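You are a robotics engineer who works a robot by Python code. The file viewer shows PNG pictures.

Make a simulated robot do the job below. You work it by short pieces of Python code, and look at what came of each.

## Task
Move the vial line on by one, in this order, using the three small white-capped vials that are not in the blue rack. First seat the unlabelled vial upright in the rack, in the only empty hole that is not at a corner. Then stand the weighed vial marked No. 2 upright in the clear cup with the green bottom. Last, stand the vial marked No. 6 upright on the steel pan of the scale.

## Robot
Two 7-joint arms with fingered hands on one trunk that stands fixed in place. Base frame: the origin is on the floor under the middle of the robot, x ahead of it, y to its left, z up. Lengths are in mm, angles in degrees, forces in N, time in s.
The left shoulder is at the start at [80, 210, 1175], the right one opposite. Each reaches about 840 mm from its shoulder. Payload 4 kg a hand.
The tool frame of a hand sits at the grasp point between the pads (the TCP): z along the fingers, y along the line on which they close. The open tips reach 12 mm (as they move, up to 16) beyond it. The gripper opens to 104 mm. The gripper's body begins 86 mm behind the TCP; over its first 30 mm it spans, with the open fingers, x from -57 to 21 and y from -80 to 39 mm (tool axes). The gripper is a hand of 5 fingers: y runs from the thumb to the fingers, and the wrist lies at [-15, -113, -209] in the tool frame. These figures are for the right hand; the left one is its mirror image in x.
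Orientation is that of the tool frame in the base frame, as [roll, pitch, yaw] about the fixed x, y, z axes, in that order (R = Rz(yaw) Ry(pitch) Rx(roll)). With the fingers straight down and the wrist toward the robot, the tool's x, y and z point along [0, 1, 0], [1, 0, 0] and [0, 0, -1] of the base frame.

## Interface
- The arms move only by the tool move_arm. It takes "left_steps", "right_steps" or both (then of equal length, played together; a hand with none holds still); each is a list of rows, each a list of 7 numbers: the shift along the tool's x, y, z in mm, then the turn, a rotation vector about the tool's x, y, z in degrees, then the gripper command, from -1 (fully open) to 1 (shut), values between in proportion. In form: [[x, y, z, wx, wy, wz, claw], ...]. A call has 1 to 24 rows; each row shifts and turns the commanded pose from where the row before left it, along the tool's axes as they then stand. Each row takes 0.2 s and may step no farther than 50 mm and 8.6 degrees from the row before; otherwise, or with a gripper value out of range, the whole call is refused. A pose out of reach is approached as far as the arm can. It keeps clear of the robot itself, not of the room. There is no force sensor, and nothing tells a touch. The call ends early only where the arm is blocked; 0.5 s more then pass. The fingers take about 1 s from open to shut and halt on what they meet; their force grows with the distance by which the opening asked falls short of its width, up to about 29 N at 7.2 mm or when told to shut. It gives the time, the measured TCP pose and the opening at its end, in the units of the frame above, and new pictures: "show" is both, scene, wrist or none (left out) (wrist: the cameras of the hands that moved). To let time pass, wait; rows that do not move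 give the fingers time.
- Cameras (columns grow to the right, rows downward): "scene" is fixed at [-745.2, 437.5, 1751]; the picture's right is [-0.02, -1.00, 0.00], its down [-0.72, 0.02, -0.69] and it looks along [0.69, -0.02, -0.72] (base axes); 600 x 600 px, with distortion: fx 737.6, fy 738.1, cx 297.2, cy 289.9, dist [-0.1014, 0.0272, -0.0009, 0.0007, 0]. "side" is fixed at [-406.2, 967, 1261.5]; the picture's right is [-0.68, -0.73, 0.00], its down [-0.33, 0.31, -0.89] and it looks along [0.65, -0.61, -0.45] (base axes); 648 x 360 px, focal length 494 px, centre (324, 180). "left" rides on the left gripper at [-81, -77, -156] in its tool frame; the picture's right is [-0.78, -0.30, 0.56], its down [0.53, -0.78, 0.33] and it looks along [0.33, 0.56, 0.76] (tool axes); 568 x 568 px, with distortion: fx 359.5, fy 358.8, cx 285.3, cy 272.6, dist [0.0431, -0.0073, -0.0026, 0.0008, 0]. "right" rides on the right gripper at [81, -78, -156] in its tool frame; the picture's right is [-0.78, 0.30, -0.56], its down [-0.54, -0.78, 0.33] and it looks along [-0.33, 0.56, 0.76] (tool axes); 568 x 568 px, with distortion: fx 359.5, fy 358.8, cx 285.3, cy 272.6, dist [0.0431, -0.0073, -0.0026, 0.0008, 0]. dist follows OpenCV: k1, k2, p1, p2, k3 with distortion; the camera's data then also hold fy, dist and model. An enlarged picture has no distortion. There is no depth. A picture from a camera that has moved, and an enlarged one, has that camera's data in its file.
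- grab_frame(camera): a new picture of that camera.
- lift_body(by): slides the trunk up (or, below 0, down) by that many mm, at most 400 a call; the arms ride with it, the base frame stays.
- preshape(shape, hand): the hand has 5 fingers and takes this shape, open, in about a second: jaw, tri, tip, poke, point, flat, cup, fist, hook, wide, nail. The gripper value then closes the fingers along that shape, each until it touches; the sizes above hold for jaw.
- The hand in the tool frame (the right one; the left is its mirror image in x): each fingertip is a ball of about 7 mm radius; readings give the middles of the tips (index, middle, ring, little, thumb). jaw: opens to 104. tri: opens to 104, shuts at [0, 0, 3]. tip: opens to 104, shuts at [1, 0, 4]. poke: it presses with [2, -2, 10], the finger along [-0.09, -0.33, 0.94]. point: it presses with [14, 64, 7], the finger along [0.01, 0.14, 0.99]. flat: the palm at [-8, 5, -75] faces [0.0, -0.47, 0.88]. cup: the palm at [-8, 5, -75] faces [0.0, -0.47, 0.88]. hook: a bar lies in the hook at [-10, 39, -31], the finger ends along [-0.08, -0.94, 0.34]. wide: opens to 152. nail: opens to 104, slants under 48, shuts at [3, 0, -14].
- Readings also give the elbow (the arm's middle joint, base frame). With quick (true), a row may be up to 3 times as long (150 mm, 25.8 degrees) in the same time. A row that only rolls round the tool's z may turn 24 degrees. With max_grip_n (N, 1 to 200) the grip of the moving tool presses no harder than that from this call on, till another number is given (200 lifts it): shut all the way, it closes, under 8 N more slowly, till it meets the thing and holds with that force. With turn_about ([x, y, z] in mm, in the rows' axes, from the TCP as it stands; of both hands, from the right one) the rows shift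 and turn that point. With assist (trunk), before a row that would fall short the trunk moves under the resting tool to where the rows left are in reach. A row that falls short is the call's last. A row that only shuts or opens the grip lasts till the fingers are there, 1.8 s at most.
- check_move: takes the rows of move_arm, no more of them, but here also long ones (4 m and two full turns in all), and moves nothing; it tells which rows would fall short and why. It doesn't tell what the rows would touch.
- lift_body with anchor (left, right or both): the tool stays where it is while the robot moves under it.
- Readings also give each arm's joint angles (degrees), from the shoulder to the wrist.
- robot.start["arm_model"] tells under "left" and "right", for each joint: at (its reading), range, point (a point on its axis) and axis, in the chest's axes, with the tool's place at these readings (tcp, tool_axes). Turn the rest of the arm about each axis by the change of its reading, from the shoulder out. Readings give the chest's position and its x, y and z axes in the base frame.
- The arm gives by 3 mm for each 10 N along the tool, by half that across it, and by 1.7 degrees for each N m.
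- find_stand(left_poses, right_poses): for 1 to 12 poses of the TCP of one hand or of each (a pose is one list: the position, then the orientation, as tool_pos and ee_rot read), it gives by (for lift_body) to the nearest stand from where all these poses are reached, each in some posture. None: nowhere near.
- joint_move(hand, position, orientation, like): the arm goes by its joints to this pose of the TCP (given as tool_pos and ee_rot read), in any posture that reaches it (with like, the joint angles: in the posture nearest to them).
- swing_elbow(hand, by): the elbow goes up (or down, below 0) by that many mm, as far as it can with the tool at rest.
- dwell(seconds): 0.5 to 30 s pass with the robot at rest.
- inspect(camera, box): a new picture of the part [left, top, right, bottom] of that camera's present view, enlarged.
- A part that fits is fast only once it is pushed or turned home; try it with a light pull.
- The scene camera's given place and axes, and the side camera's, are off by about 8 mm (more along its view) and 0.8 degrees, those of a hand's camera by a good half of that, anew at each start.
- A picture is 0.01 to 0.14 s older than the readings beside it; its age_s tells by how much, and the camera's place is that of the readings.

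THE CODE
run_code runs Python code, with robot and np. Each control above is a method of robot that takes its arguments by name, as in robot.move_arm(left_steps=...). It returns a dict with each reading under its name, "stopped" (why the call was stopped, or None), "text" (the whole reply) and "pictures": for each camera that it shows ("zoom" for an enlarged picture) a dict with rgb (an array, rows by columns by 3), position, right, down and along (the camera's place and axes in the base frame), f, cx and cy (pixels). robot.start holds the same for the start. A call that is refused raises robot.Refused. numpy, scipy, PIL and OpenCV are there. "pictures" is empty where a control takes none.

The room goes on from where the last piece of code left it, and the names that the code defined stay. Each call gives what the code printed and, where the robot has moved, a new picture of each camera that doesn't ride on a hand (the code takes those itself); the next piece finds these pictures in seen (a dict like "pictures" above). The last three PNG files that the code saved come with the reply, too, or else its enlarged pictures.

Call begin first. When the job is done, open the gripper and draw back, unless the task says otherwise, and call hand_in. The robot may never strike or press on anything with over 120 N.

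Request:
begin()

```text
The code runs in /workdir/runs/start0.
t: 0.0
left_tool_pos: [332.7, 403.0, 1027.3]
left_ee_rot: [-179.8, 0.0, 90.0]
left_gripper_width: 103.6
left_shape: jaw
left_fingertips: [[-5.5, 58.2, 3.2], [10.9, 59.2, 3.7], [28.4, 59.6, 1.0], [42.6, 57.2, -19.2], [0.0, -59.4, 2.8]]
left_joint angles: [-74.5, -66.4, 123.3, 122.2, 80.1, -92.9, 5.9]
left_elbow: [-8.8, 467.8, 1043.7]
right_tool_pos: [553.9, 3.9, 1055.9]
right_ee_rot: [-179.9, 0.0, 90.0]
right_gripper_width: 103.8
right_shape: jaw
right_fingertips: [[6.9, 58.0, 3.0], [-10.7, 59.6, 4.0], [-28.5, 59.0, 0.3], [-42.8, 56.7, -19.6], [-0.3, -57.7, 2.5]]
right_joint angles: [-7.3, 66.0, -32.4, 84.4, 12.2, -111.3, 38.8]
right_elbow: [343.2, -186.6, 1037.7]
trunk travel left (down, up): [-550.0, 290.0]
chest position: [1.5, 1.6, 1175.5]
chest axes: [[1.0, 0.0, -0.002], [0.0, 1.0, -0.0014], [0.002, 0.0014, 1.0]]
at 0 s; pictures: scene, side
```

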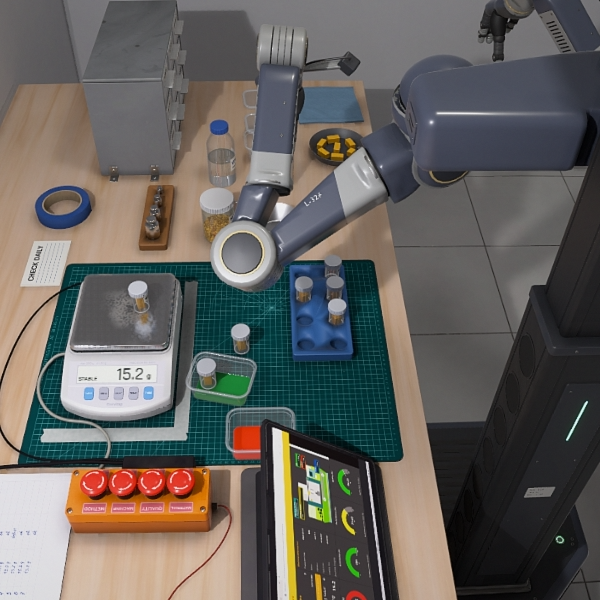

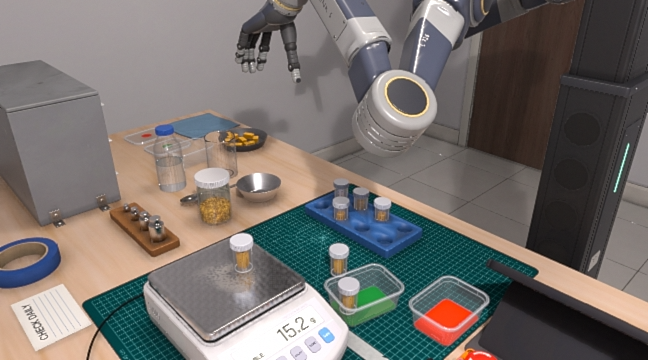

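```python
print(robot.start.keys())
print(robot.start['arm_model'])
for k,v in robot.start['pictures'].items():
    print(k,{a:b for a,b in v.items() if a!='rgb'})
r=robot.inspect(camera='scene',box=[50,240,290,480])
r=robot.inspect(camera='scene',box=[260,240,380,380])
r=robot.inspect(camera='side',box=[200,160,500,350])
print(r['text'])
```

```text
dict_keys(['stopped', 'text', 't', 'left_tool_pos', 'left_ee_rot', 'left_gripper_width', 'left_shape', 'left_fingertips', 'left_joint angles', 'left_elbow', 'right_tool_pos', 'right_ee_rot', 'right_gripper_width', 'right_shape', 'right_fingertips', 'right_joint angles', 'right_elbow', 'trunk travel left (down, up)', 'chest position', 'chest axes', 'pictures', 'arm_model'])
{'left': {'at': [-74.51, -66.45, 123.26, 122.22, 80.12, -92.86, 5.94], 'range': [[-107.0, 107.0], [-66.0, 124.0], [-147.0, 147.0], [2.0, 147.0], [-164.0, 164.0], [-115.0, 115.0], [-172.0, 172.0]], 'point': [[77.5, 208.3, 70.5], [77.6, 208.4, 0.5], [55.6, 287.9, -35.4], [-10.5, 464.9, -129.2], [58.7, 435.3, -66.4], [214.1, 414.0, 64.1], [256.4, 414.1, 8.3]], 'axis': [[-0.002, -0.0014, 1.0], [-0.9637, -0.2671, -0.0023], [0.2441, -0.8839, 0.3989], [0.6193, -0.1744, -0.7655], [-0.7615, 0.1042, -0.6398], [-0.0822, -0.9946, -0.0641], [-0.6041, -0.0014, 0.7969]], 'slides': [False, False, False, False, False, False, False], 'tcp': [328.2, 399.4, -144.8], 'tool_axes': [[-0.0002, 1.0, 0.0016], [1.0, 0.0002, 0.0029], [0.0029, 0.0016, -1.0]]}, 'right': {'at': [-7.26, 66.03, -32.39, 84.37, 12.21, -111.32, 38.79], 'range': [[-107.0, 107.0], [-66.0, 124.0], [-147.0, 147.0], [2.0, 147.0], [-164.0, 164.0], [-115.0, 115.0], [-172.0, 172.0]], 'point': [[77.5, -211.7, 70.0], [77.6, -211.6, 0.0], [159.3, -201.2, -36.4], [344.4, -188.3, -136.8], [361.3, -133.6, -57.2], [434.5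, -14.8, 91.7], [476.8, -14.7, 35.9]], 'axis': [[0.002, 0.0014, -1.0], [0.1264, -0.992, -0.0011], [0.9073, 0.116, -0.4042], [0.3215, -0.8109, 0.489], [0.3587, 0.5822, 0.7296], [0.4996, -0.78, 0.3768], [0.6041, 0.002, -0.7969]], 'slides': [False, False, False, False, False, False, False], 'tcp': [548.5, 0.7, -117.2], 'tool_axes': [[-0.0005, 1.0, 0.0021], [1.0, 0.0005, 0.0029], [0.0029, 0.0021, -1.0]]}}
scene {'position': array([-745.2,  437.5, 1751. ]), 'right': array([-0.0229, -0.9997,  0.    ]), 'down': array([-0.7228,  0.0165, -0.6909]), 'along': array([ 0.6907, -0.0158, -0.723 ]), 'f': 737.6, 'cx': 297.2, 'cy': 289.9, 'fy': 738.1, 'dist': array([-0.1014,  0.0272, -0.0009,  0.0007,  0.    ]), 'model': 'radial', 'age_s': 0.088}
right {'position': array([ 476.7,   84.2, 1210.9]), 'right': array([ 0.2973, -0.7755,  0.5571]), 'down': array([-0.7769, -0.5355, -0.331 ]), 'along': array([ 0.555 , -0.3345, -0.7616]), 'f': 359.5, 'cx': 285.3, 'cy': 272.6, 'fy': 358.8, 'dist': array([ 0.0431, -0.0073, -0.0026,  0.0008,  0.    ]), 'model': 'radial', 'age_s': 0.023}
left {'position': array([ 255.4,  320.6, 1184.2]), 'right': array([-0.2978, -0.777 , -0.5546]), 'down': array([-0.7767,  0.535 , -0.3325]), 'along': array([ 0.5551,  0.3318, -0.7628]), 'f': 359.5, 'cx': 285.3, 'cy': 272.6, 'fy': 358.8, 'dist': array([ 0.0431, -0.0073, -0.0026,  0.0008,  0.    ]), 'model': 'radial', 'age_s': 0.017}
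side {'position': array([-406.2,  967. , 1261.5]), 'right': array([-0.6836, -0.7299,  0.    ]), 'down': array([-0.3282,  0.3073, -0.8932]), 'along': array([ 0.652 , -0.6106, -0.4496]), 'f': 494.5, 'cx': 324.0, 'cy': 180.0, 'age_s': 0.1}
1.89 times; it has an f, cx and cy of its own
at 0 s; pictures: 002_zoom.png, 003_zoom.png, 004_zoom.png
```

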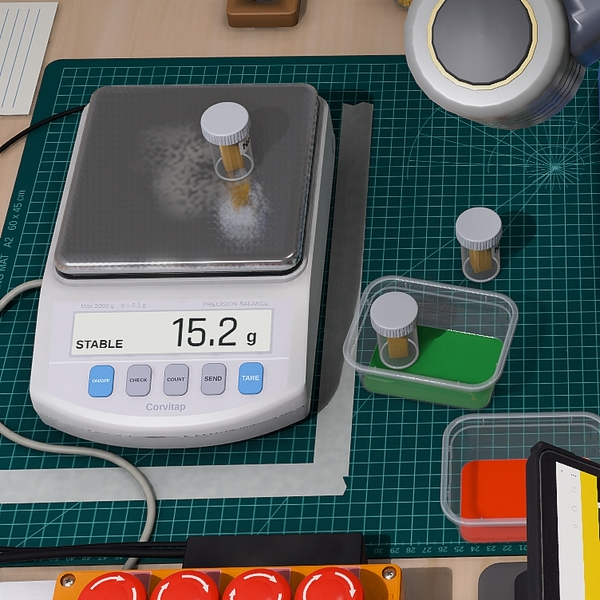

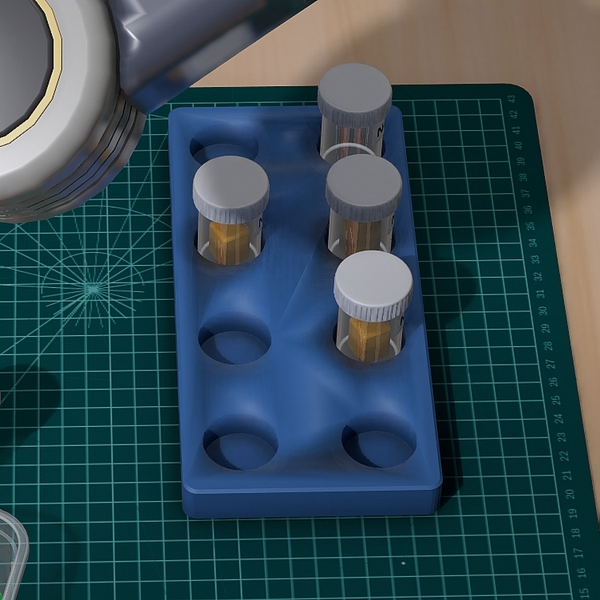

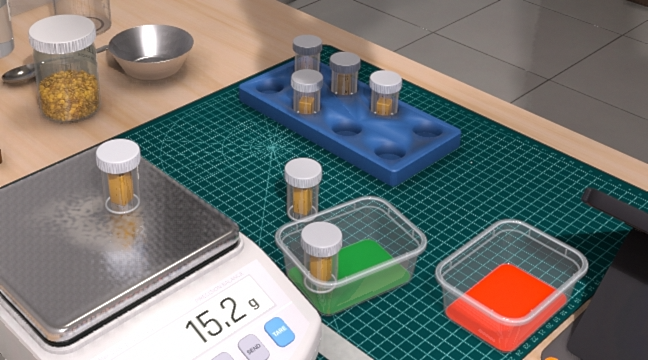

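```python
import cv2
from PIL import Image
from scipy.spatial.transform import Rotation as Rot
def ray(p,u,v):
    fx=p['f']; fy=p.get('fy',fx)
    if 'dist' in p and p['dist'] is not None and np.any(np.array(p['dist'])!=0):
        K=np.array([[fx,0,p['cx']],[0,fy,p['cy']],[0,0,1.]])
        x,y=cv2.undistortPoints(np.array([[[u,v]]],float),K,np.array(p['dist'],float))[0,0]
    else:
        x,y=(u-p['cx'])/fx,(v-p['cy'])/fy
    d=x*np.array(p['right'])+y*np.array(p['down'])+np.array(p['along'])
    return np.array(p['position'],float),d/np.linalg.norm(d)
def proj(p,X):
    X=np.atleast_2d(np.array(X,float))-np.array(p['position'])
    c=np.stack([X@np.array(p['right']),X@np.array(p['down']),X@np.array(p['along'])],1)
    fx=p['f']; fy=p.get('fy',fx)
    K=np.array([[fx,0,p['cx']],[0,fy,p['cy']],[0,0,1.]])
    d=np.array(p['dist'],float) if p.get('dist') is not None else np.zeros(5)
    return cv2.projectPoints(c,np.zeros(3),np.zeros(3),K,d)[0][:,0]
def onz(p,u,v,z):
    o,d=ray(p,u,v); return o+d*(z-o[2])/d[2]
def tri(*obs):
    A=np.zeros((3,3));b=np.zeros(3);L=[]
    for p,u,v in obs:
        o,d=ray(p,u,v);M=np.eye(3)-np.outer(d,d);A+=M;b+=M@o;L.append((o,M))
    X=np.linalg.solve(A,b)
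    return X,[round(float(np.linalg.norm(M@(X-o))),1) for o,M in L]
np.set_printoptions(precision=1,suppress=True)
S0=robot.start['pictures']
def zoom(cam,box):
    return robot.inspect(camera=cam,box=box)['pictures']['zoom']
def save(p,name):
    Image.fromarray(p['rgb'] if isinstance(p,dict) else p).save(name)
z1=zoom('scene',[90,255,190,355])
z2=zoom('scene',[175,310,275,410])
save(S0['left'],'left0.png');save(z1,'z1.png');save(z2,'z2.png')
for n,a,b in [('scale',(138,289),(241,241)),('mat',(240,331),(339,250)),('cup',(206,366),(348,284)),('rack1',(304,284),(341,203)),('rack2',(337,306),(382,203))]:
    print(n,tri((S0['scene'],*a),(S0['side'],*b)))
```

```text
scale (array([ 71.8, 673.3, 898.1]), [4.1, 4.1])
mat (array([ 47. , 513.6, 820.3]), [3.7, 3.7])
cup (array([-24.8, 565.6, 822.6]), [2.1, 2.1])
rack1 (array([153. , 404.2, 819.2]), [4.4, 4.4])
rack2 (array([100.7, 349.6, 818.9]), [3.6, 3.6])
at 0 s; pictures: left0.png, z1.png, z2.png
```

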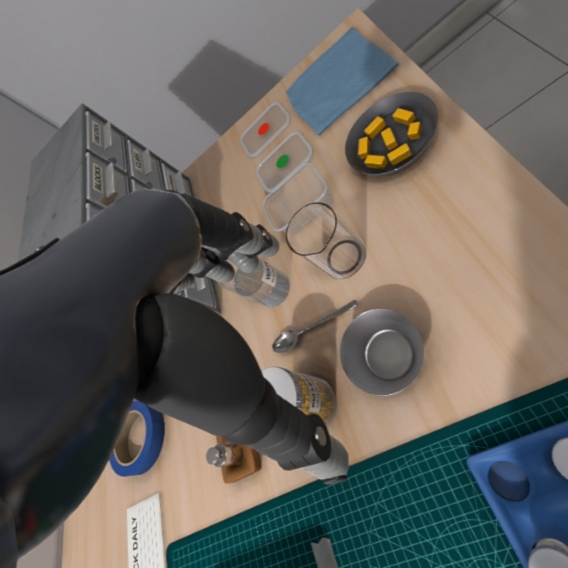

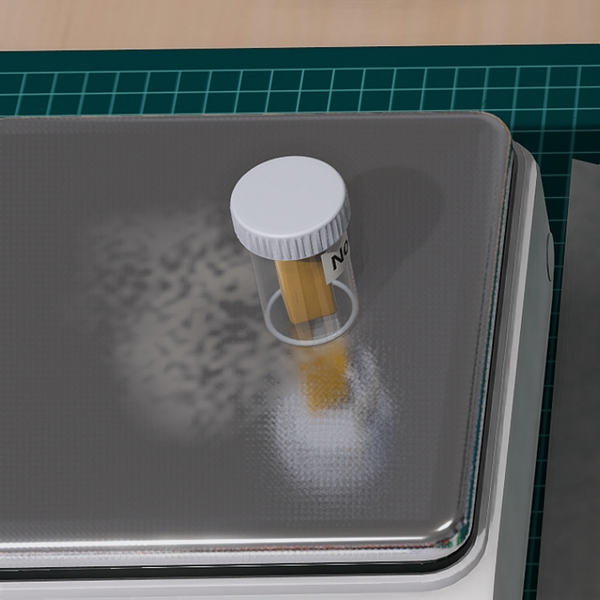

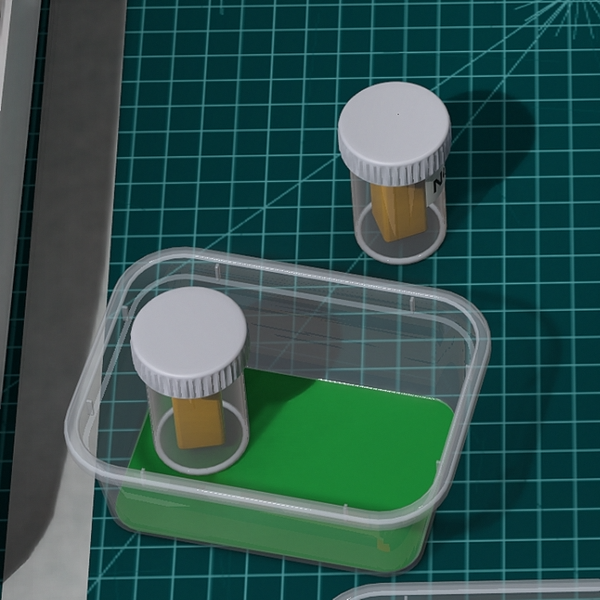

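```python
last=robot.start
def RR(rpy): return Rot.from_euler('xyz',rpy,degrees=True)
def pose(r=None):
    r=r or last
    return np.array(r['left_tool_pos'],float),RR(r['left_ee_rot'])
def mkrows(p0,R0,p1,R1,g,step=35,astep=7,n=None):
    p1=np.array(p1,float)
    dr=(R0.inv()*R1).as_rotvec()
    if n is None:
        n=int(max(1,np.ceil(np.linalg.norm(p1-p0)/step),np.ceil(np.degrees(np.linalg.norm(dr))/astep)))
    rows=[];R=R0
    for i in range(n):
        d=R.inv().apply((p1-p0)/n)
        rows.append([*map(float,d),*map(float,np.degrees(dr/n)),float(g)])
        R=R*Rot.from_rotvec(dr/n)
    return rows
def Rdown(yaw,tilt=0,side=0):
    # yaw: azimuth of tool y in base; tilt about tool x; side about tool y
    return RR([180,0,yaw+90])*Rot.from_euler('x',tilt,degrees=True)*Rot.from_euler('y',side,degrees=True)
def rep(r):
    print('t',r['t'],'pos',r['left_tool_pos'],'rot',r['left_ee_rot'],'w',r['left_gripper_width'],'stop',r['stopped'])
    print('  q',r['left_joint angles'],'elbow',r['left_elbow'])
p0,R0=pose()
print(Rdown(0).as_matrix(),Rdown(90).as_matrix())
for yaw in [0,30,60,90,120]:
    for P in [[-25,565,950],[-25,565,812]]:
        rows=mkrows(p0,R0,P,Rdown(yaw),-1,n=6)
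        print(yaw,P,robot.check_move(left_steps=rows)['text'])
```

```text
[[ 0.  1.  0.]
 [ 1. -0. -0.]
 [ 0.  0. -1.]] [[-1.  0.  0.]
 [ 0.  1.  0.]
 [ 0.  0. -1.]]
0 [-25, 565, 950] every row is in reach
left fingertips at the last pose, as now bent (base frame): [[32.0, 557.0, 947.0], [33.0, 574.0, 946.0], [34.0, 591.0, 950.0], [31.0, 606.0, 969.0], [-85.0, 563.0, 948.0]]
0 [-25, 565, 812] every row is in reach
left fingertips at the last pose, as now bent (base frame): [[32.0, 557.0, 809.0], [33.0, 574.0, 808.0], [34.0, 591.0, 812.0], [31.0, 606.0, 831.0], [-85.0, 563.0, 810.0]]
30 [-25, 565, 950] every row is in reach
left fingertips at the last pose, as now bent (base frame): [[27.0, 587.0, 947.0], [19.0, 602.0, 946.0], [12.0, 617.0, 950.0], [1.0, 629.0, 969.0], [-77.0, 534.0, 948.0]]
30 [-25, 565, 812] every row is in reach
left fingertips at the last pose, as now bent (base frame): [[28.0, 587.0, 809.0], [20.0, 602.0, 808.0], [12.0, 617.0, 812.0], [2.0, 629.0, 831.0], [-77.0, 534.0, 810.0]]
60 [-25, 565, 950] every row is in reach
left fingertips at the last pose, as now bent (base frame): [[8.0, 610.0, 947.0], [-6.0, 620.0, 946.0], [-21.0, 629.0, 950.0], [-35.0, 634.0, 969.0], [-56.0, 512.0, 948.0]]
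60 [-25, 565, 812] every row is in reach
left fingertips at the last pose, as now bent (base frame): [[8.0, 610.0, 809.0], [-6.0, 620.0, 808.0], [-20.0, 629.0, 812.0], [-35.0, 634.0, 831.0], [-55.0, 512.0, 810.0]]
90 [-25, 565, 950] every row is in reach
left fingertips at the last pose, as now bent (base frame): [[-20.0, 621.0, 947.0], [-37.0, 622.0, 946.0], [-54.0, 623.0, 950.0], [-69.0, 620.0, 969.0], [-26.0, 504.0, 948.0]]
90 [-25, 565, 812] every row is in reach
left fingertips at the last pose, as now bent (base frame): [[-20.0, 621.0, 809.0], [-37.0, 622.0, 808.0], [-54.0, 623.0, 812.0], [-69.0, 620.0, 831.0], [-26.0, 504.0, 810.0]]
120 [-25, 565, 950] every row is in reach
left fingertips at the last pose, as now bent (base frame): [[-50.0, 616.0, 947.0], [-65.0, 609.0, 946.0], [-80.0, 601.0, 950.0], [-92.0, 591.0, 969.0], [3.0, 512.0, 948.0]]
120 [-25, 565, 812] every row is in reach
left fingertips at the last pose, as now bent (base frame): [[-50.0, 616.0, 809.0], [-65.0, 609.0, 808.0], [-80.0, 601.0, 812.0], [-92.0, 591.0, 831.0], [4.0, 512.0, 810.0]]
at 0 s; pictures: scene, side
```

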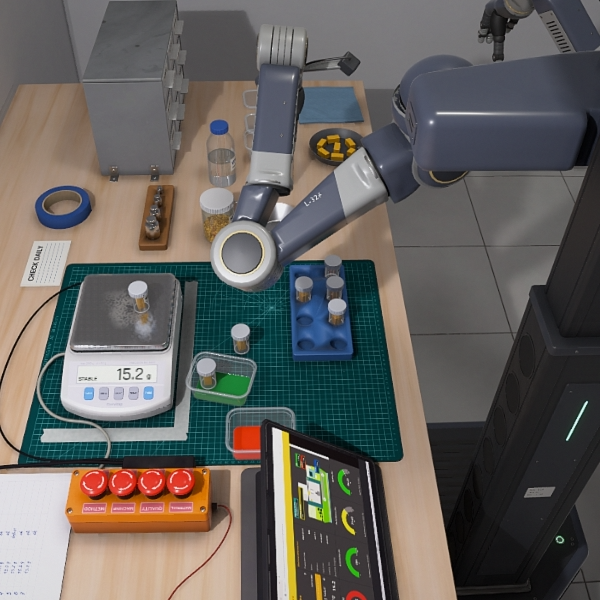

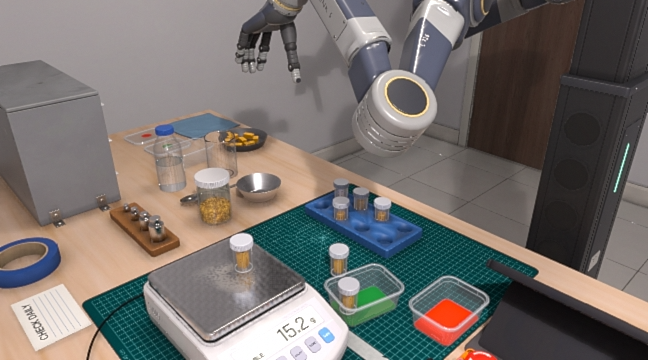

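```python
print('monitor corner',tri((S0['scene'],265,421),(S0['side'],488,262)))
print('jar top',tri((S0['scene'],217,198),(S0['side'],212,176)))
print('bottle top',tri((S0['scene'],218,125),(S0['side'],165,128)))
print('red bottom',tri((S0['scene'],255,440),(S0['side'],445,318)))
print('mat corner',tri((S0['scene'],68,263),(S0['side'],82,303)))
for sh in ['tri','tip']:
    last=robot.preshape(shape=sh,hand='left'); print(sh,last['left_fingertips'],last['left_gripper_width'])
    save(zoom('side',[200,0,340,100]),f'{sh}.png')
save(robot.grab_frame(camera='left')['pictures']['left'],'l.png')
```

```text
monitor corner (array([-174.8,  469. ,  891. ]), [1.3, 1.3])
jar top (array([335. , 561.5, 864.2]), [7.2, 7.2])
bottle top (array([501.4, 563.5, 913.9]), [8.8, 8.8])
red bottom (array([-138. ,  487.9,  785.8]), [0.5, 0.5])
mat corner (array([242.9, 843.1, 789. ]), [7.8, 7.8])
tri [[-8.7, 58.1, 2.9], [9.0, 58.2, 5.0], [25.0, -9.1, -52.5], [36.9, -7.8, -55.7], [0.0, -59.4, 2.8]] 101.9
tip [[0.0, 56.6, 3.6], [8.8, -4.6, -41.3], [25.0, -6.5, -55.7], [35.8, -7.7, -60.7], [0.0, -59.4, 2.8]] 101.9
at 2 s; pictures: scene, side, tri.png, tip.png, l.png
```

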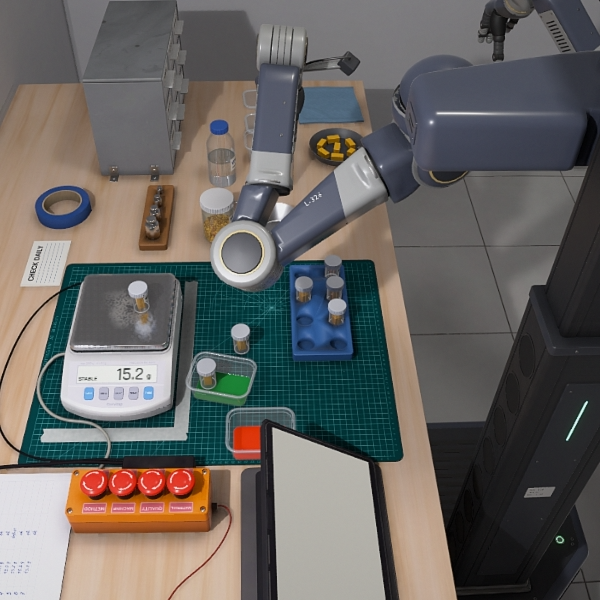

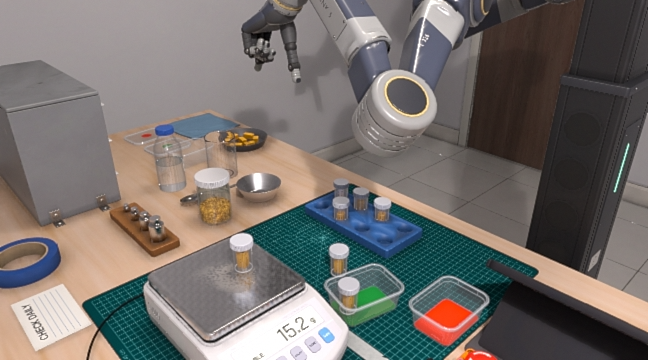

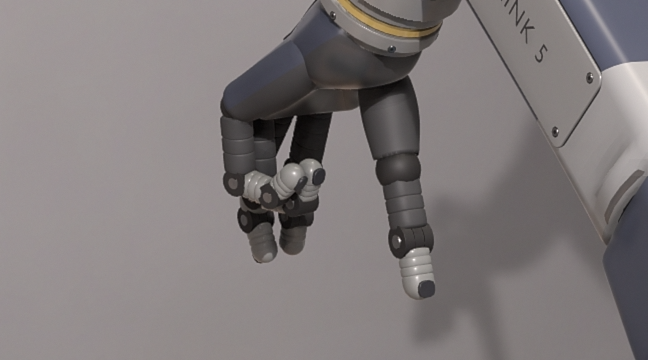

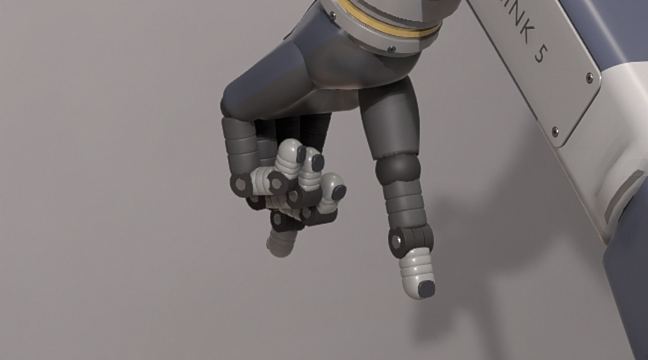

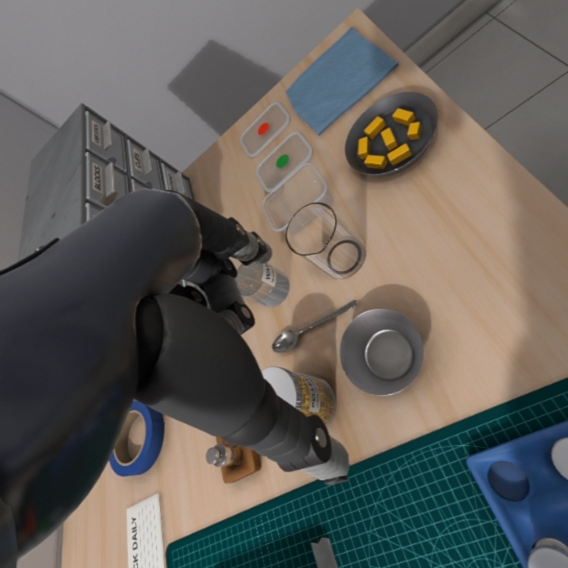

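```python
G=-1
def go(P,R=None,g=None,step=35,astep=7,n=None,show=None,**kw):
    global last,G
    if g is not None: G=g
    p0,R0=pose()
    if R is None: R=R0
    rows=mkrows(p0,R0,P,R,G,step,astep,n)
    for i in range(0,len(rows),24):
        a=dict(left_steps=rows[i:i+24],**kw)
        if show: a['show']=show
        last=robot.move_arm(**a)
        if last['stopped']: break
    rep(last)
    return last
def cam(c='left'):
    return robot.grab_frame(camera=c)['pictures'][c]
last=robot.preshape(shape='tri',hand='left')
last=robot.lift_body(by=100);rep(last)
go([180,500,1080],Rdown(50))
go([60,500,1000],Rdown(90))
A=cam();save(A,'l.png')
```

```text
t 4.5 pos [332.3, 402.5, 1126.8] rot [-179.8, 0.1, 90.0] w 101.8 stop None
  q [-74.6, -66.6, 123.3, 122.1, 80.3, -92.9, 6.0] elbow [-7.0, 469.3, 1146.6]
t 6.6 pos [179.9, 499.2, 1079.6] rot [180.0, 0.4, 140.2] w 101.8 stop None
  q [-40.7, -49.2, 119.3, 131.1, 56.3, -99.7, 16.1] elbow [-98.9, 337.6, 1073.6]
t 9.0 pos [60.8, 500.3, 1002.5] rot [179.8, -0.2, 179.8] w 101.8 stop None
  q [1.3, -24.7, 91.1, 135.5, 21.1, -95.3, 15.6] elbow [-42.5, 186.4, 1002.9]
at 9 s; pictures: scene, side, l.png
```

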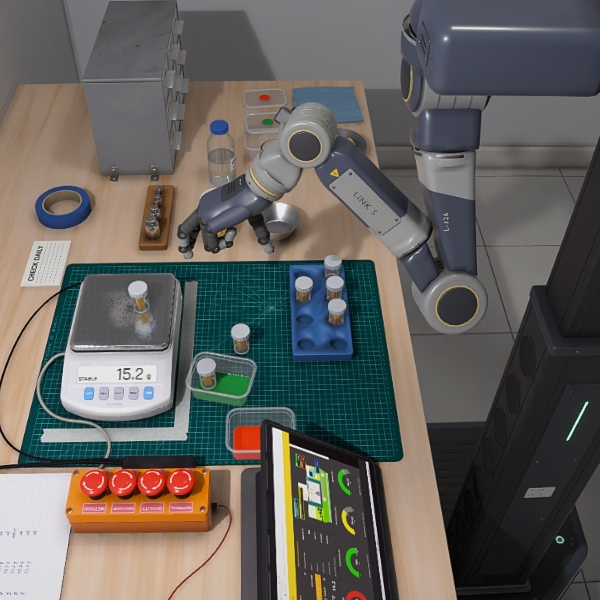

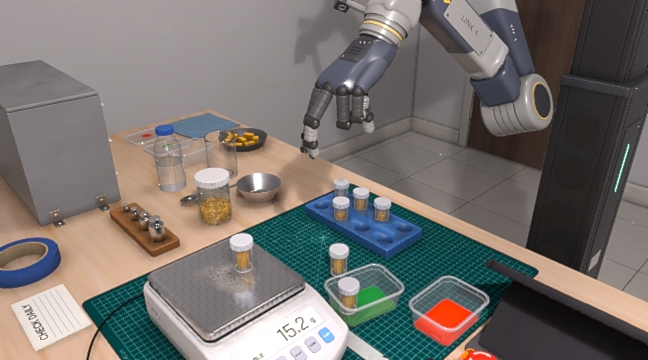

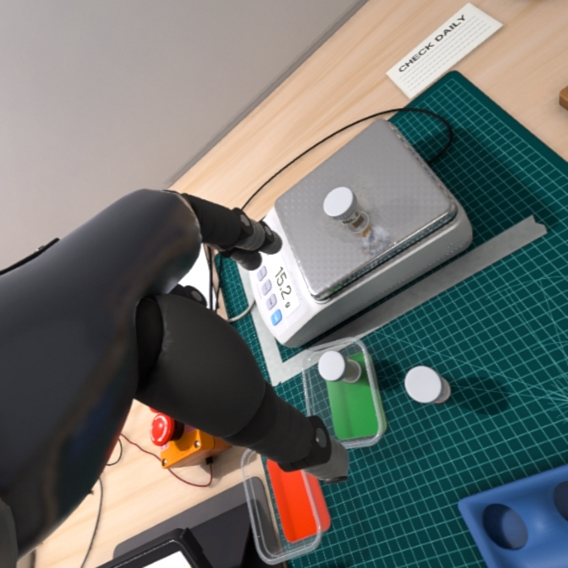

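```python
zA=[zoom('left',[300,160,400,260]),zoom('left',[290,330,470,460])]
go([20,420,920],Rdown(90))
B=cam();save(B,'l.png')
def zat(X,half=47,c='left',P=None):
    P=P or cam(c)
    u,v=proj(P,X)[0]
    h,w=P['rgb'].shape[:2]
    u=min(max(u,half),w-half);v=min(max(v,half),h-half)
    return zoom(c,[int(u-half),int(v-half),int(u+half),int(v+half)])
zB=[zat(X,P=B) for X in ([72,673,880],[47,514,800],[-25,566,800])]
save(np.hstack([z['rgb'] for z in zB]),'z.png')
```

```text
t 11.2 pos [19.2, 419.4, 920.3] rot [179.8, -0.1, 179.8] w 101.8 stop None
  q [3.9, 37.3, 145.8, 135.2, 14.4, -88.2, -66.9] elbow [277.7, 213.5, 1045.6]
at 11 s; pictures: scene, side, l.png, z.png
```

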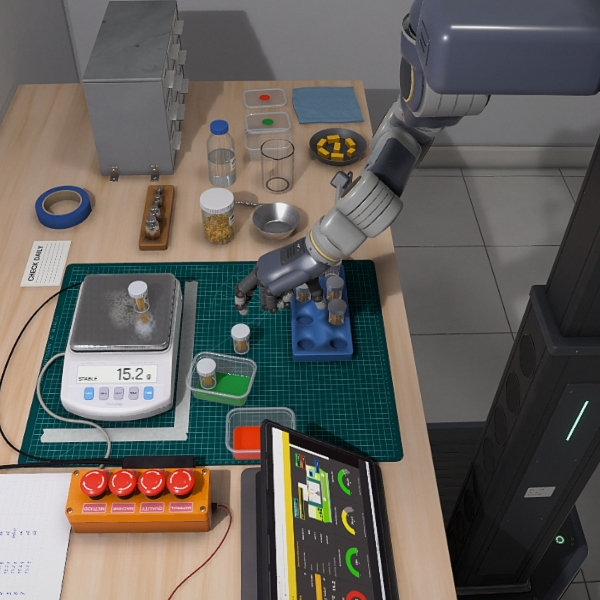

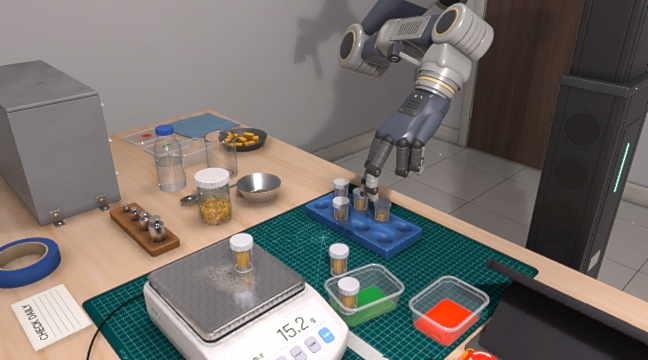

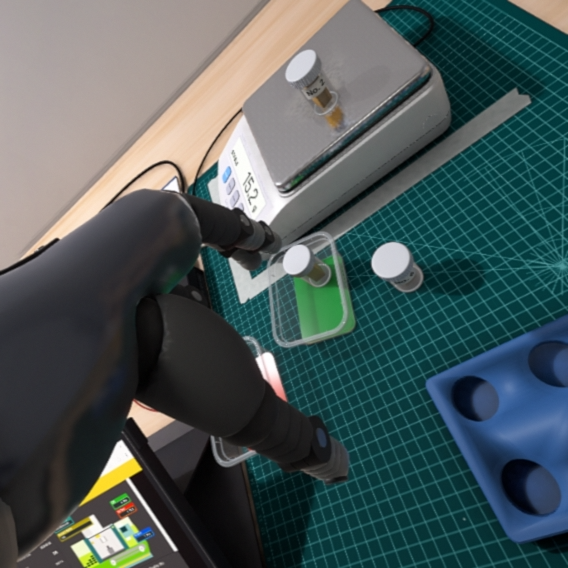

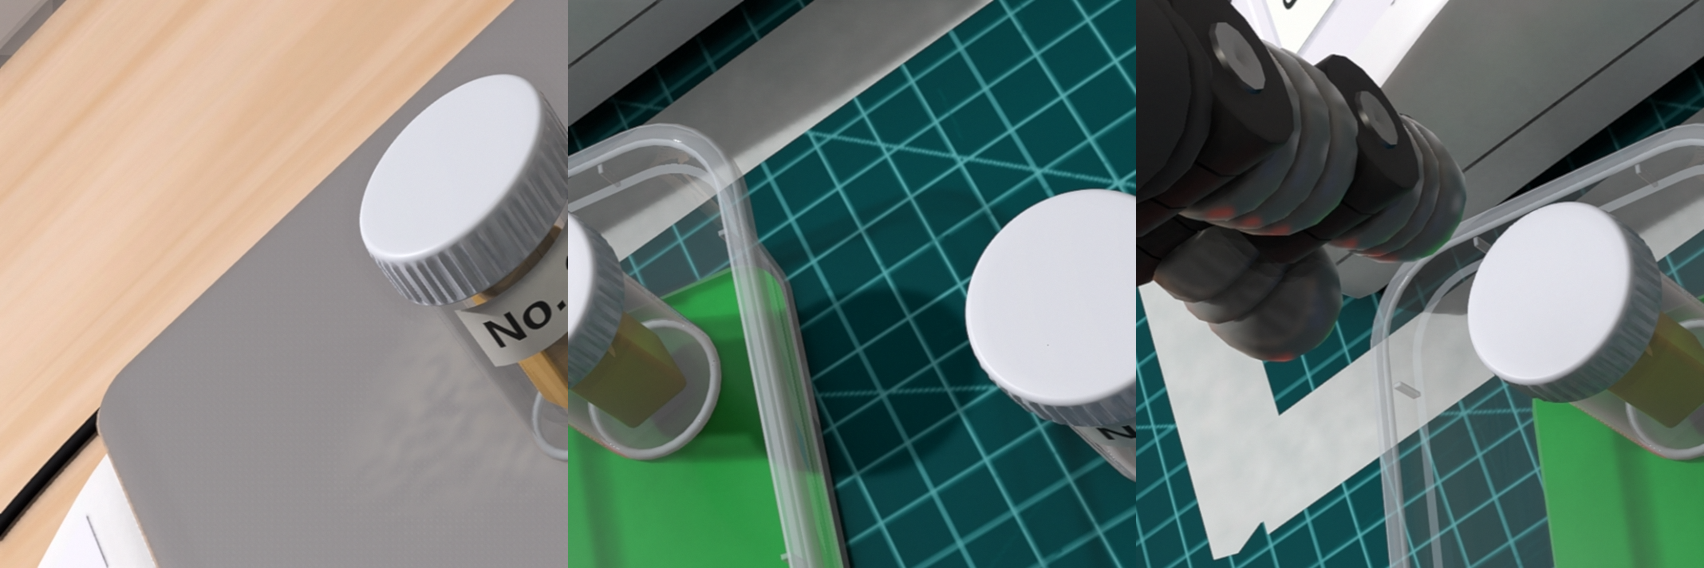

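```python
def zuv(u,v,half=47,c='left'):
    W,H={'left':(568,568),'scene':(600,600),'side':(648,360)}[c]
    u=min(max(u,half),W-half);v=min(max(v,half),H-half)
    return zoom(c,[int(u-half),int(v-half),int(u+half),int(v+half)])
zB=[zuv(310,85),zuv(398,268),zuv(310,268)]
save(np.hstack([z['rgb'] for z in zB]),'z.png')
print({a:b for a,b in zB[0].items() if a!='rgb'})
print({a:b for a,b in B.items() if a!='rgb'})
save(np.hstack([z['rgb'] for z in zA]),'z2.png')
```

```text
{'position': array([  99.4,  341.3, 1075.1]), 'right': array([ 0.8, -0.3, -0.6]), 'down': array([-0.5, -0.8, -0.3]), 'along': array([-0.3,  0.6, -0.8]), 'f': 2193.3, 'cx': 135.0, 'cy': 1410.6, 'age_s': 0.025}
{'position': array([  99.4,  341.3, 1075.1]), 'right': array([ 0.8, -0.3, -0.6]), 'down': array([-0.5, -0.8, -0.3]), 'along': array([-0.3,  0.6, -0.8]), 'f': 359.5, 'cx': 285.3, 'cy': 272.6, 'fy': 358.8, 'dist': array([ 0., -0., -0.,  0.,  0.]), 'model': 'radial', 'age_s': 0.025}
at 11 s; pictures: z.png, z2.png
```

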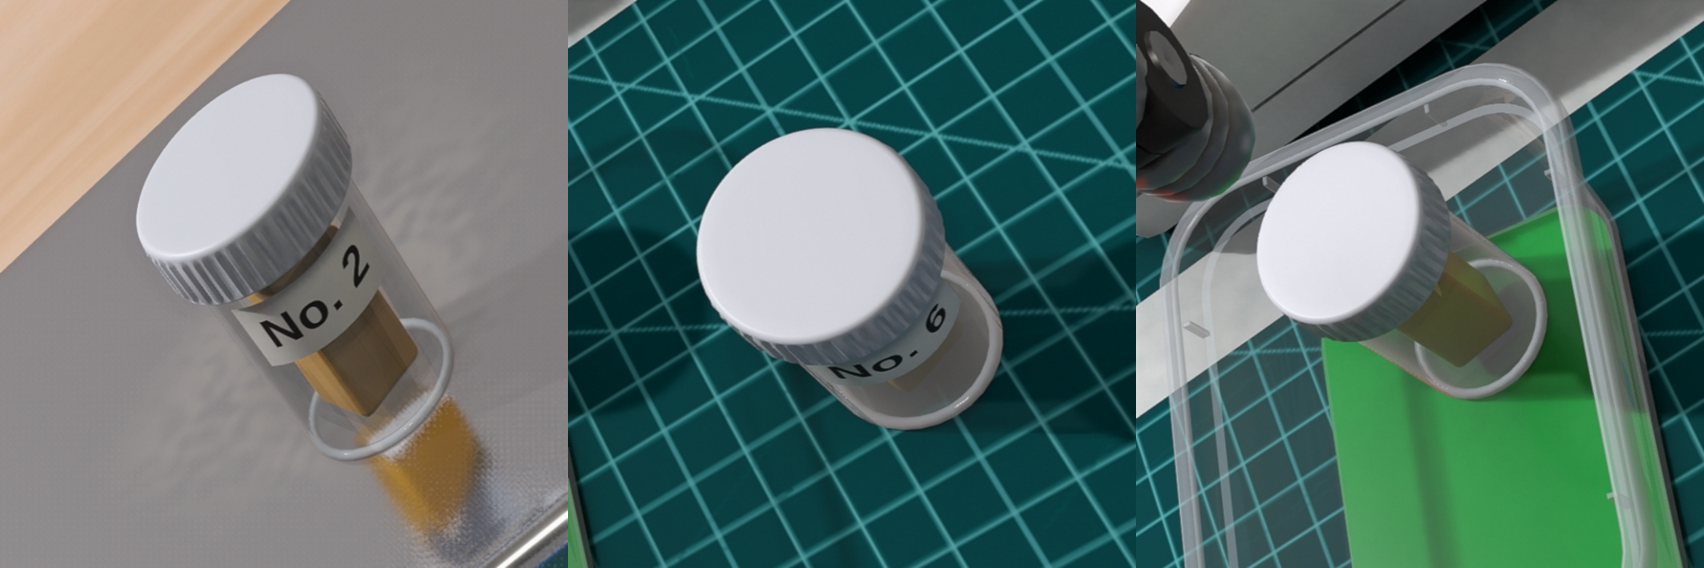

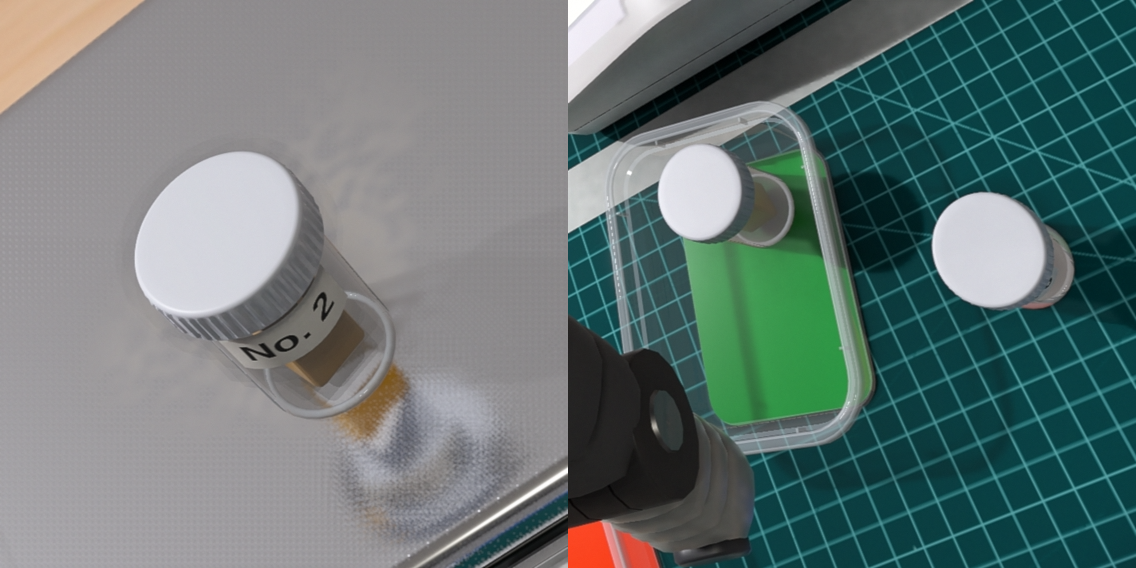

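```python
from scipy import ndimage as ndi
from scipy.optimize import least_squares
def rays(p,uv):
    uv=np.asarray(uv,float).reshape(-1,2)
    fx=p['f']; fy=p.get('fy',fx)
    if p.get('dist') is not None and np.any(np.array(p['dist'])!=0):
        K=np.array([[fx,0,p['cx']],[0,fy,p['cy']],[0,0,1.]])
        xy=cv2.undistortPoints(uv[:,None,:],K,np.array(p['dist'],float))[:,0]
    else:
        xy=np.stack([(uv[:,0]-p['cx'])/fx,(uv[:,1]-p['cy'])/fy],1)
    return xy[:,:1]*np.array(p['right'])+xy[:,1:]*np.array(p['down'])+np.array(p['along'])
def onzs(p,uv,z):
    d=rays(p,uv);o=np.array(p['position'],float)
    return o+d*((z-o[2])/d[:,2:3])
def circfit(Q):
    A_=np.c_[2*Q[:,:2],np.ones(len(Q))];b=(Q[:,:2]**2).sum(1)
    s=np.linalg.lstsq(A_,b,rcond=None)[0];c=s[:2];r=np.sqrt(s[2]+c@c)
    f=lambda x:np.linalg.norm(Q[:,:2]-x[:2],axis=1)-x[2]
    x=least_squares(f,[*c,r],loss='soft_l1',f_scale=0.15).x
    return x[:2],x[2],np.median(np.abs(f(x)))
def capfit(p,seed,z,tol=22,draw=None):
    g=cv2.GaussianBlur(p['rgb'].astype(np.float32),(0,0),1.2)
    u,v=int(seed[0]),int(seed[1])
    ref=np.median(g[v-5:v+6,u-5:u+6].reshape(-1,3),0)
    m=((g-ref).min(2)>-tol)&((g-ref).max(2)<2.5*tol)
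    m=ndi.binary_opening(m,iterations=5)
    lab,_=ndi.label(m);m=ndi.binary_fill_holes(lab==lab[v,u])
    c=max(cv2.findContours(m.astype(np.uint8),cv2.RETR_EXTERNAL,cv2.CHAIN_APPROX_NONE)[0],key=len)[:,0].astype(float)
    Q=onzs(p,c,z);cc,r,e=circfit(Q)
    uv=proj(p,[*cc,z])[0]
    if draw is not None:
        t=np.linspace(0,2*np.pi,40)
        for q in proj(p,np.c_[cc[0]+r*np.cos(t),cc[1]+r*np.sin(t),z+0*t]): cv2.circle(draw,(int(q[0]),int(q[1])),1,(255,0,0),-1)
    return uv,cc,r,e
OBS=[] # (name, camtype, pic, uv)
def addcap(name,ct,p,seed,z,**k):
    d=p['rgb'].copy()
    uv,cc,r,e=capfit(p,seed,z,draw=d,**k)
    print(name,ct,uv,cc,round(r,2),round(e,2))
    OBS.append((name,ct,p,uv));return d
ims=[addcap('v2','left',zA[0],(218,233),898),addcap('vu','left',zA[1],(133,192),822),addcap('v6','left',zA[1],(420,250),820),
addcap('v2','left',zB[0],(228,167),898),addcap('v6','left',zB[1],(241,235),820),addcap('vu','left',zB[2],(203,232),822)]
for n in ['v2','v6','vu']:
    print(n,tri(*[(o[2],*o[3]) for o in OBS if o[0]==n]))
ims2=[addcap('v2','scene',z1,(289,194),898),addcap('v6','scene',z2,(393,123),820),addcap('vu','scene',z2,(188,328),822)]
save(np.vstack([np.hstack(ims[:3]),np.hstack(ims[3:])]),'z.png');save(np.hstack(ims2),'z2.png')
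```

```text
v2 left [212.8 232.9] [102.4 647.4] 14.57 0.12
vu left [129.2 190.7] [  3.9 541.2] 14.07 0.1
v6 left [418.  248.5] [ 76.  488.7] 14.41 0.06
v2 left [222.5 166.2] [100.7 637.3] 14.3 0.21
v6 left [235.9 233.3] [ 74.7 482.3] 14.4 0.07
vu left [198.2 230.2] [  3.6 533.9] 14.19 0.12
v2 (array([100.7, 658.2, 885.5]), [0.1, 0.1])
v6 (array([ 72.8, 492. , 802.6]), [0.2, 0.2])
vu (array([ -3.2, 547.5, 804.3]), [0.1, 0.1])
v2 scene [285.9 198. ] [ 80.  676.4] 15.34 0.21
v6 scene [392.3 124.5] [ 52.4 513.8] 15.15 0.16
vu scene [186.8 333.3] [-21.2 566.2] 15.19 0.22
at 11 s; pictures: z.png, z2.png
```

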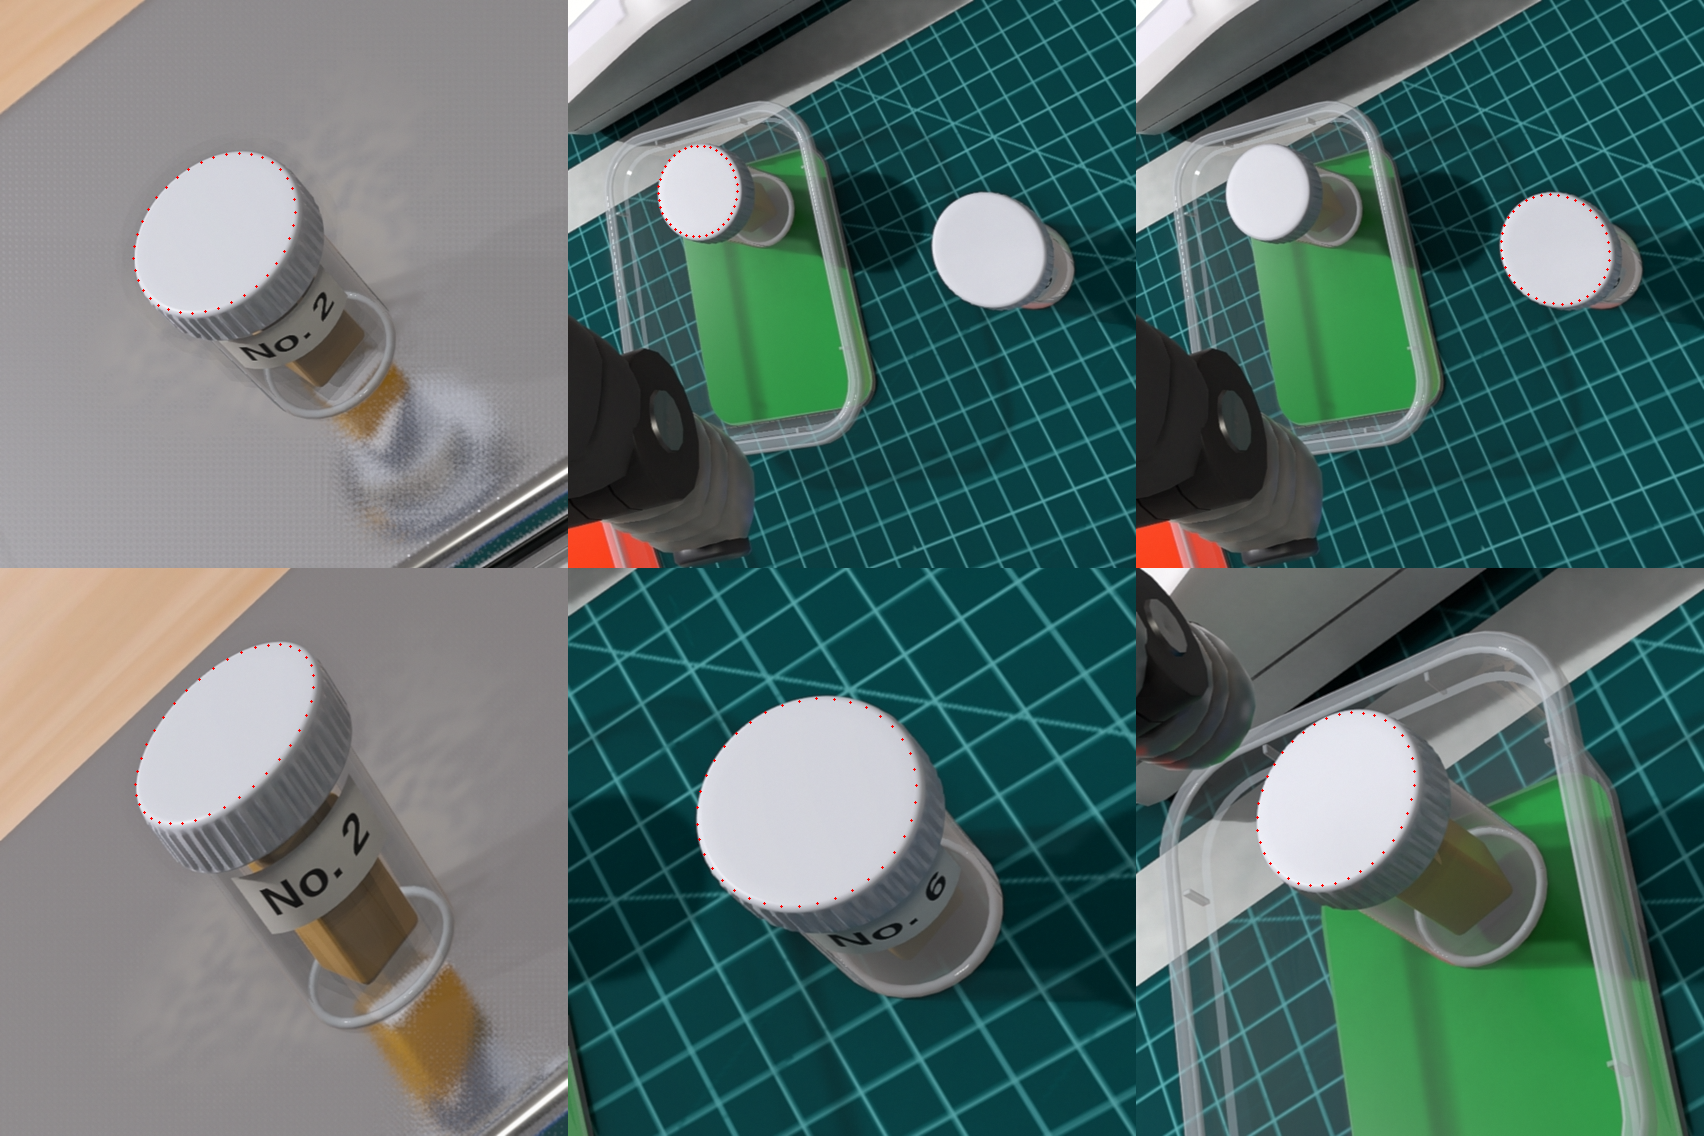

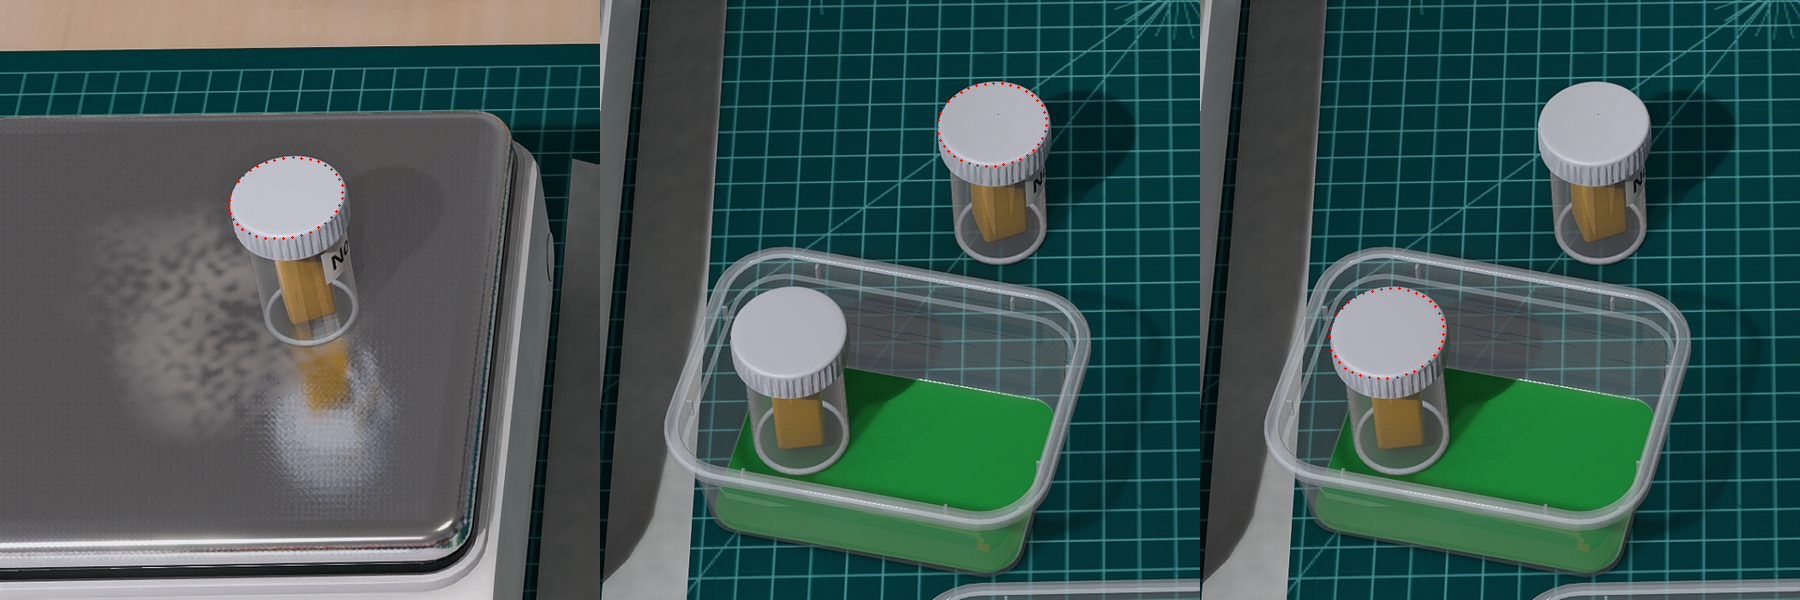

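```python
PT={'v2':np.array([100.7,658.2,885.5]),'v6':np.array([72.8,492,802.6]),'vu':np.array([-3.2,547.5,804.3])}
hm=np.zeros((568,568),np.uint8)
cv2.fillPoly(hm,[np.array([(0,265),(130,185),(185,188),(245,208),(285,235),(275,265),(245,275),(255,340),(280,395),(330,420),(352,455),(350,487),(290,475),(200,440),(130,405),(80,510),(10,568),(0,568)])],1)
hm=ndi.binary_dilation(hm,iterations=22)
def survey(names=None,half=47):
    P=cam();ims=[]
    for n in (names or PT):
        X=PT[n]
        if (X-P['position'])@P['along']<50: continue
        u,v=proj(P,X)[0]
        if not(30<u<538 and 30<v<538) or hm[int(v),int(u)]: continue
        z=zuv(u,v,half)
        try:
            ims.append(cv2.resize(addcap(n,'left',z,proj(z,X)[0],X[2]),(284,284)))
        except Exception as e: print(n,e)
    return P,ims
go([130,440,950],Rdown(90))
C,ims=survey()
save(C,'l.png');save(np.hstack(ims),'z.png')
```

```text
t 12.5 pos [129.6, 441.6, 949.0] rot [180.0, 0.1, -179.7] w 101.8 stop None
  q [-9.1, 66.6, 130.2, 140.0, -13.1, -64.2, -59.6] elbow [354.8, 151.5, 1168.7]
v2 left [289.3 296.9] [100.2 655.6] 15.04 0.16
v6 left [283.  297.2] [ 71.8 490.8] 14.92 0.1
at 13 s; pictures: scene, side, l.png, z.png
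```

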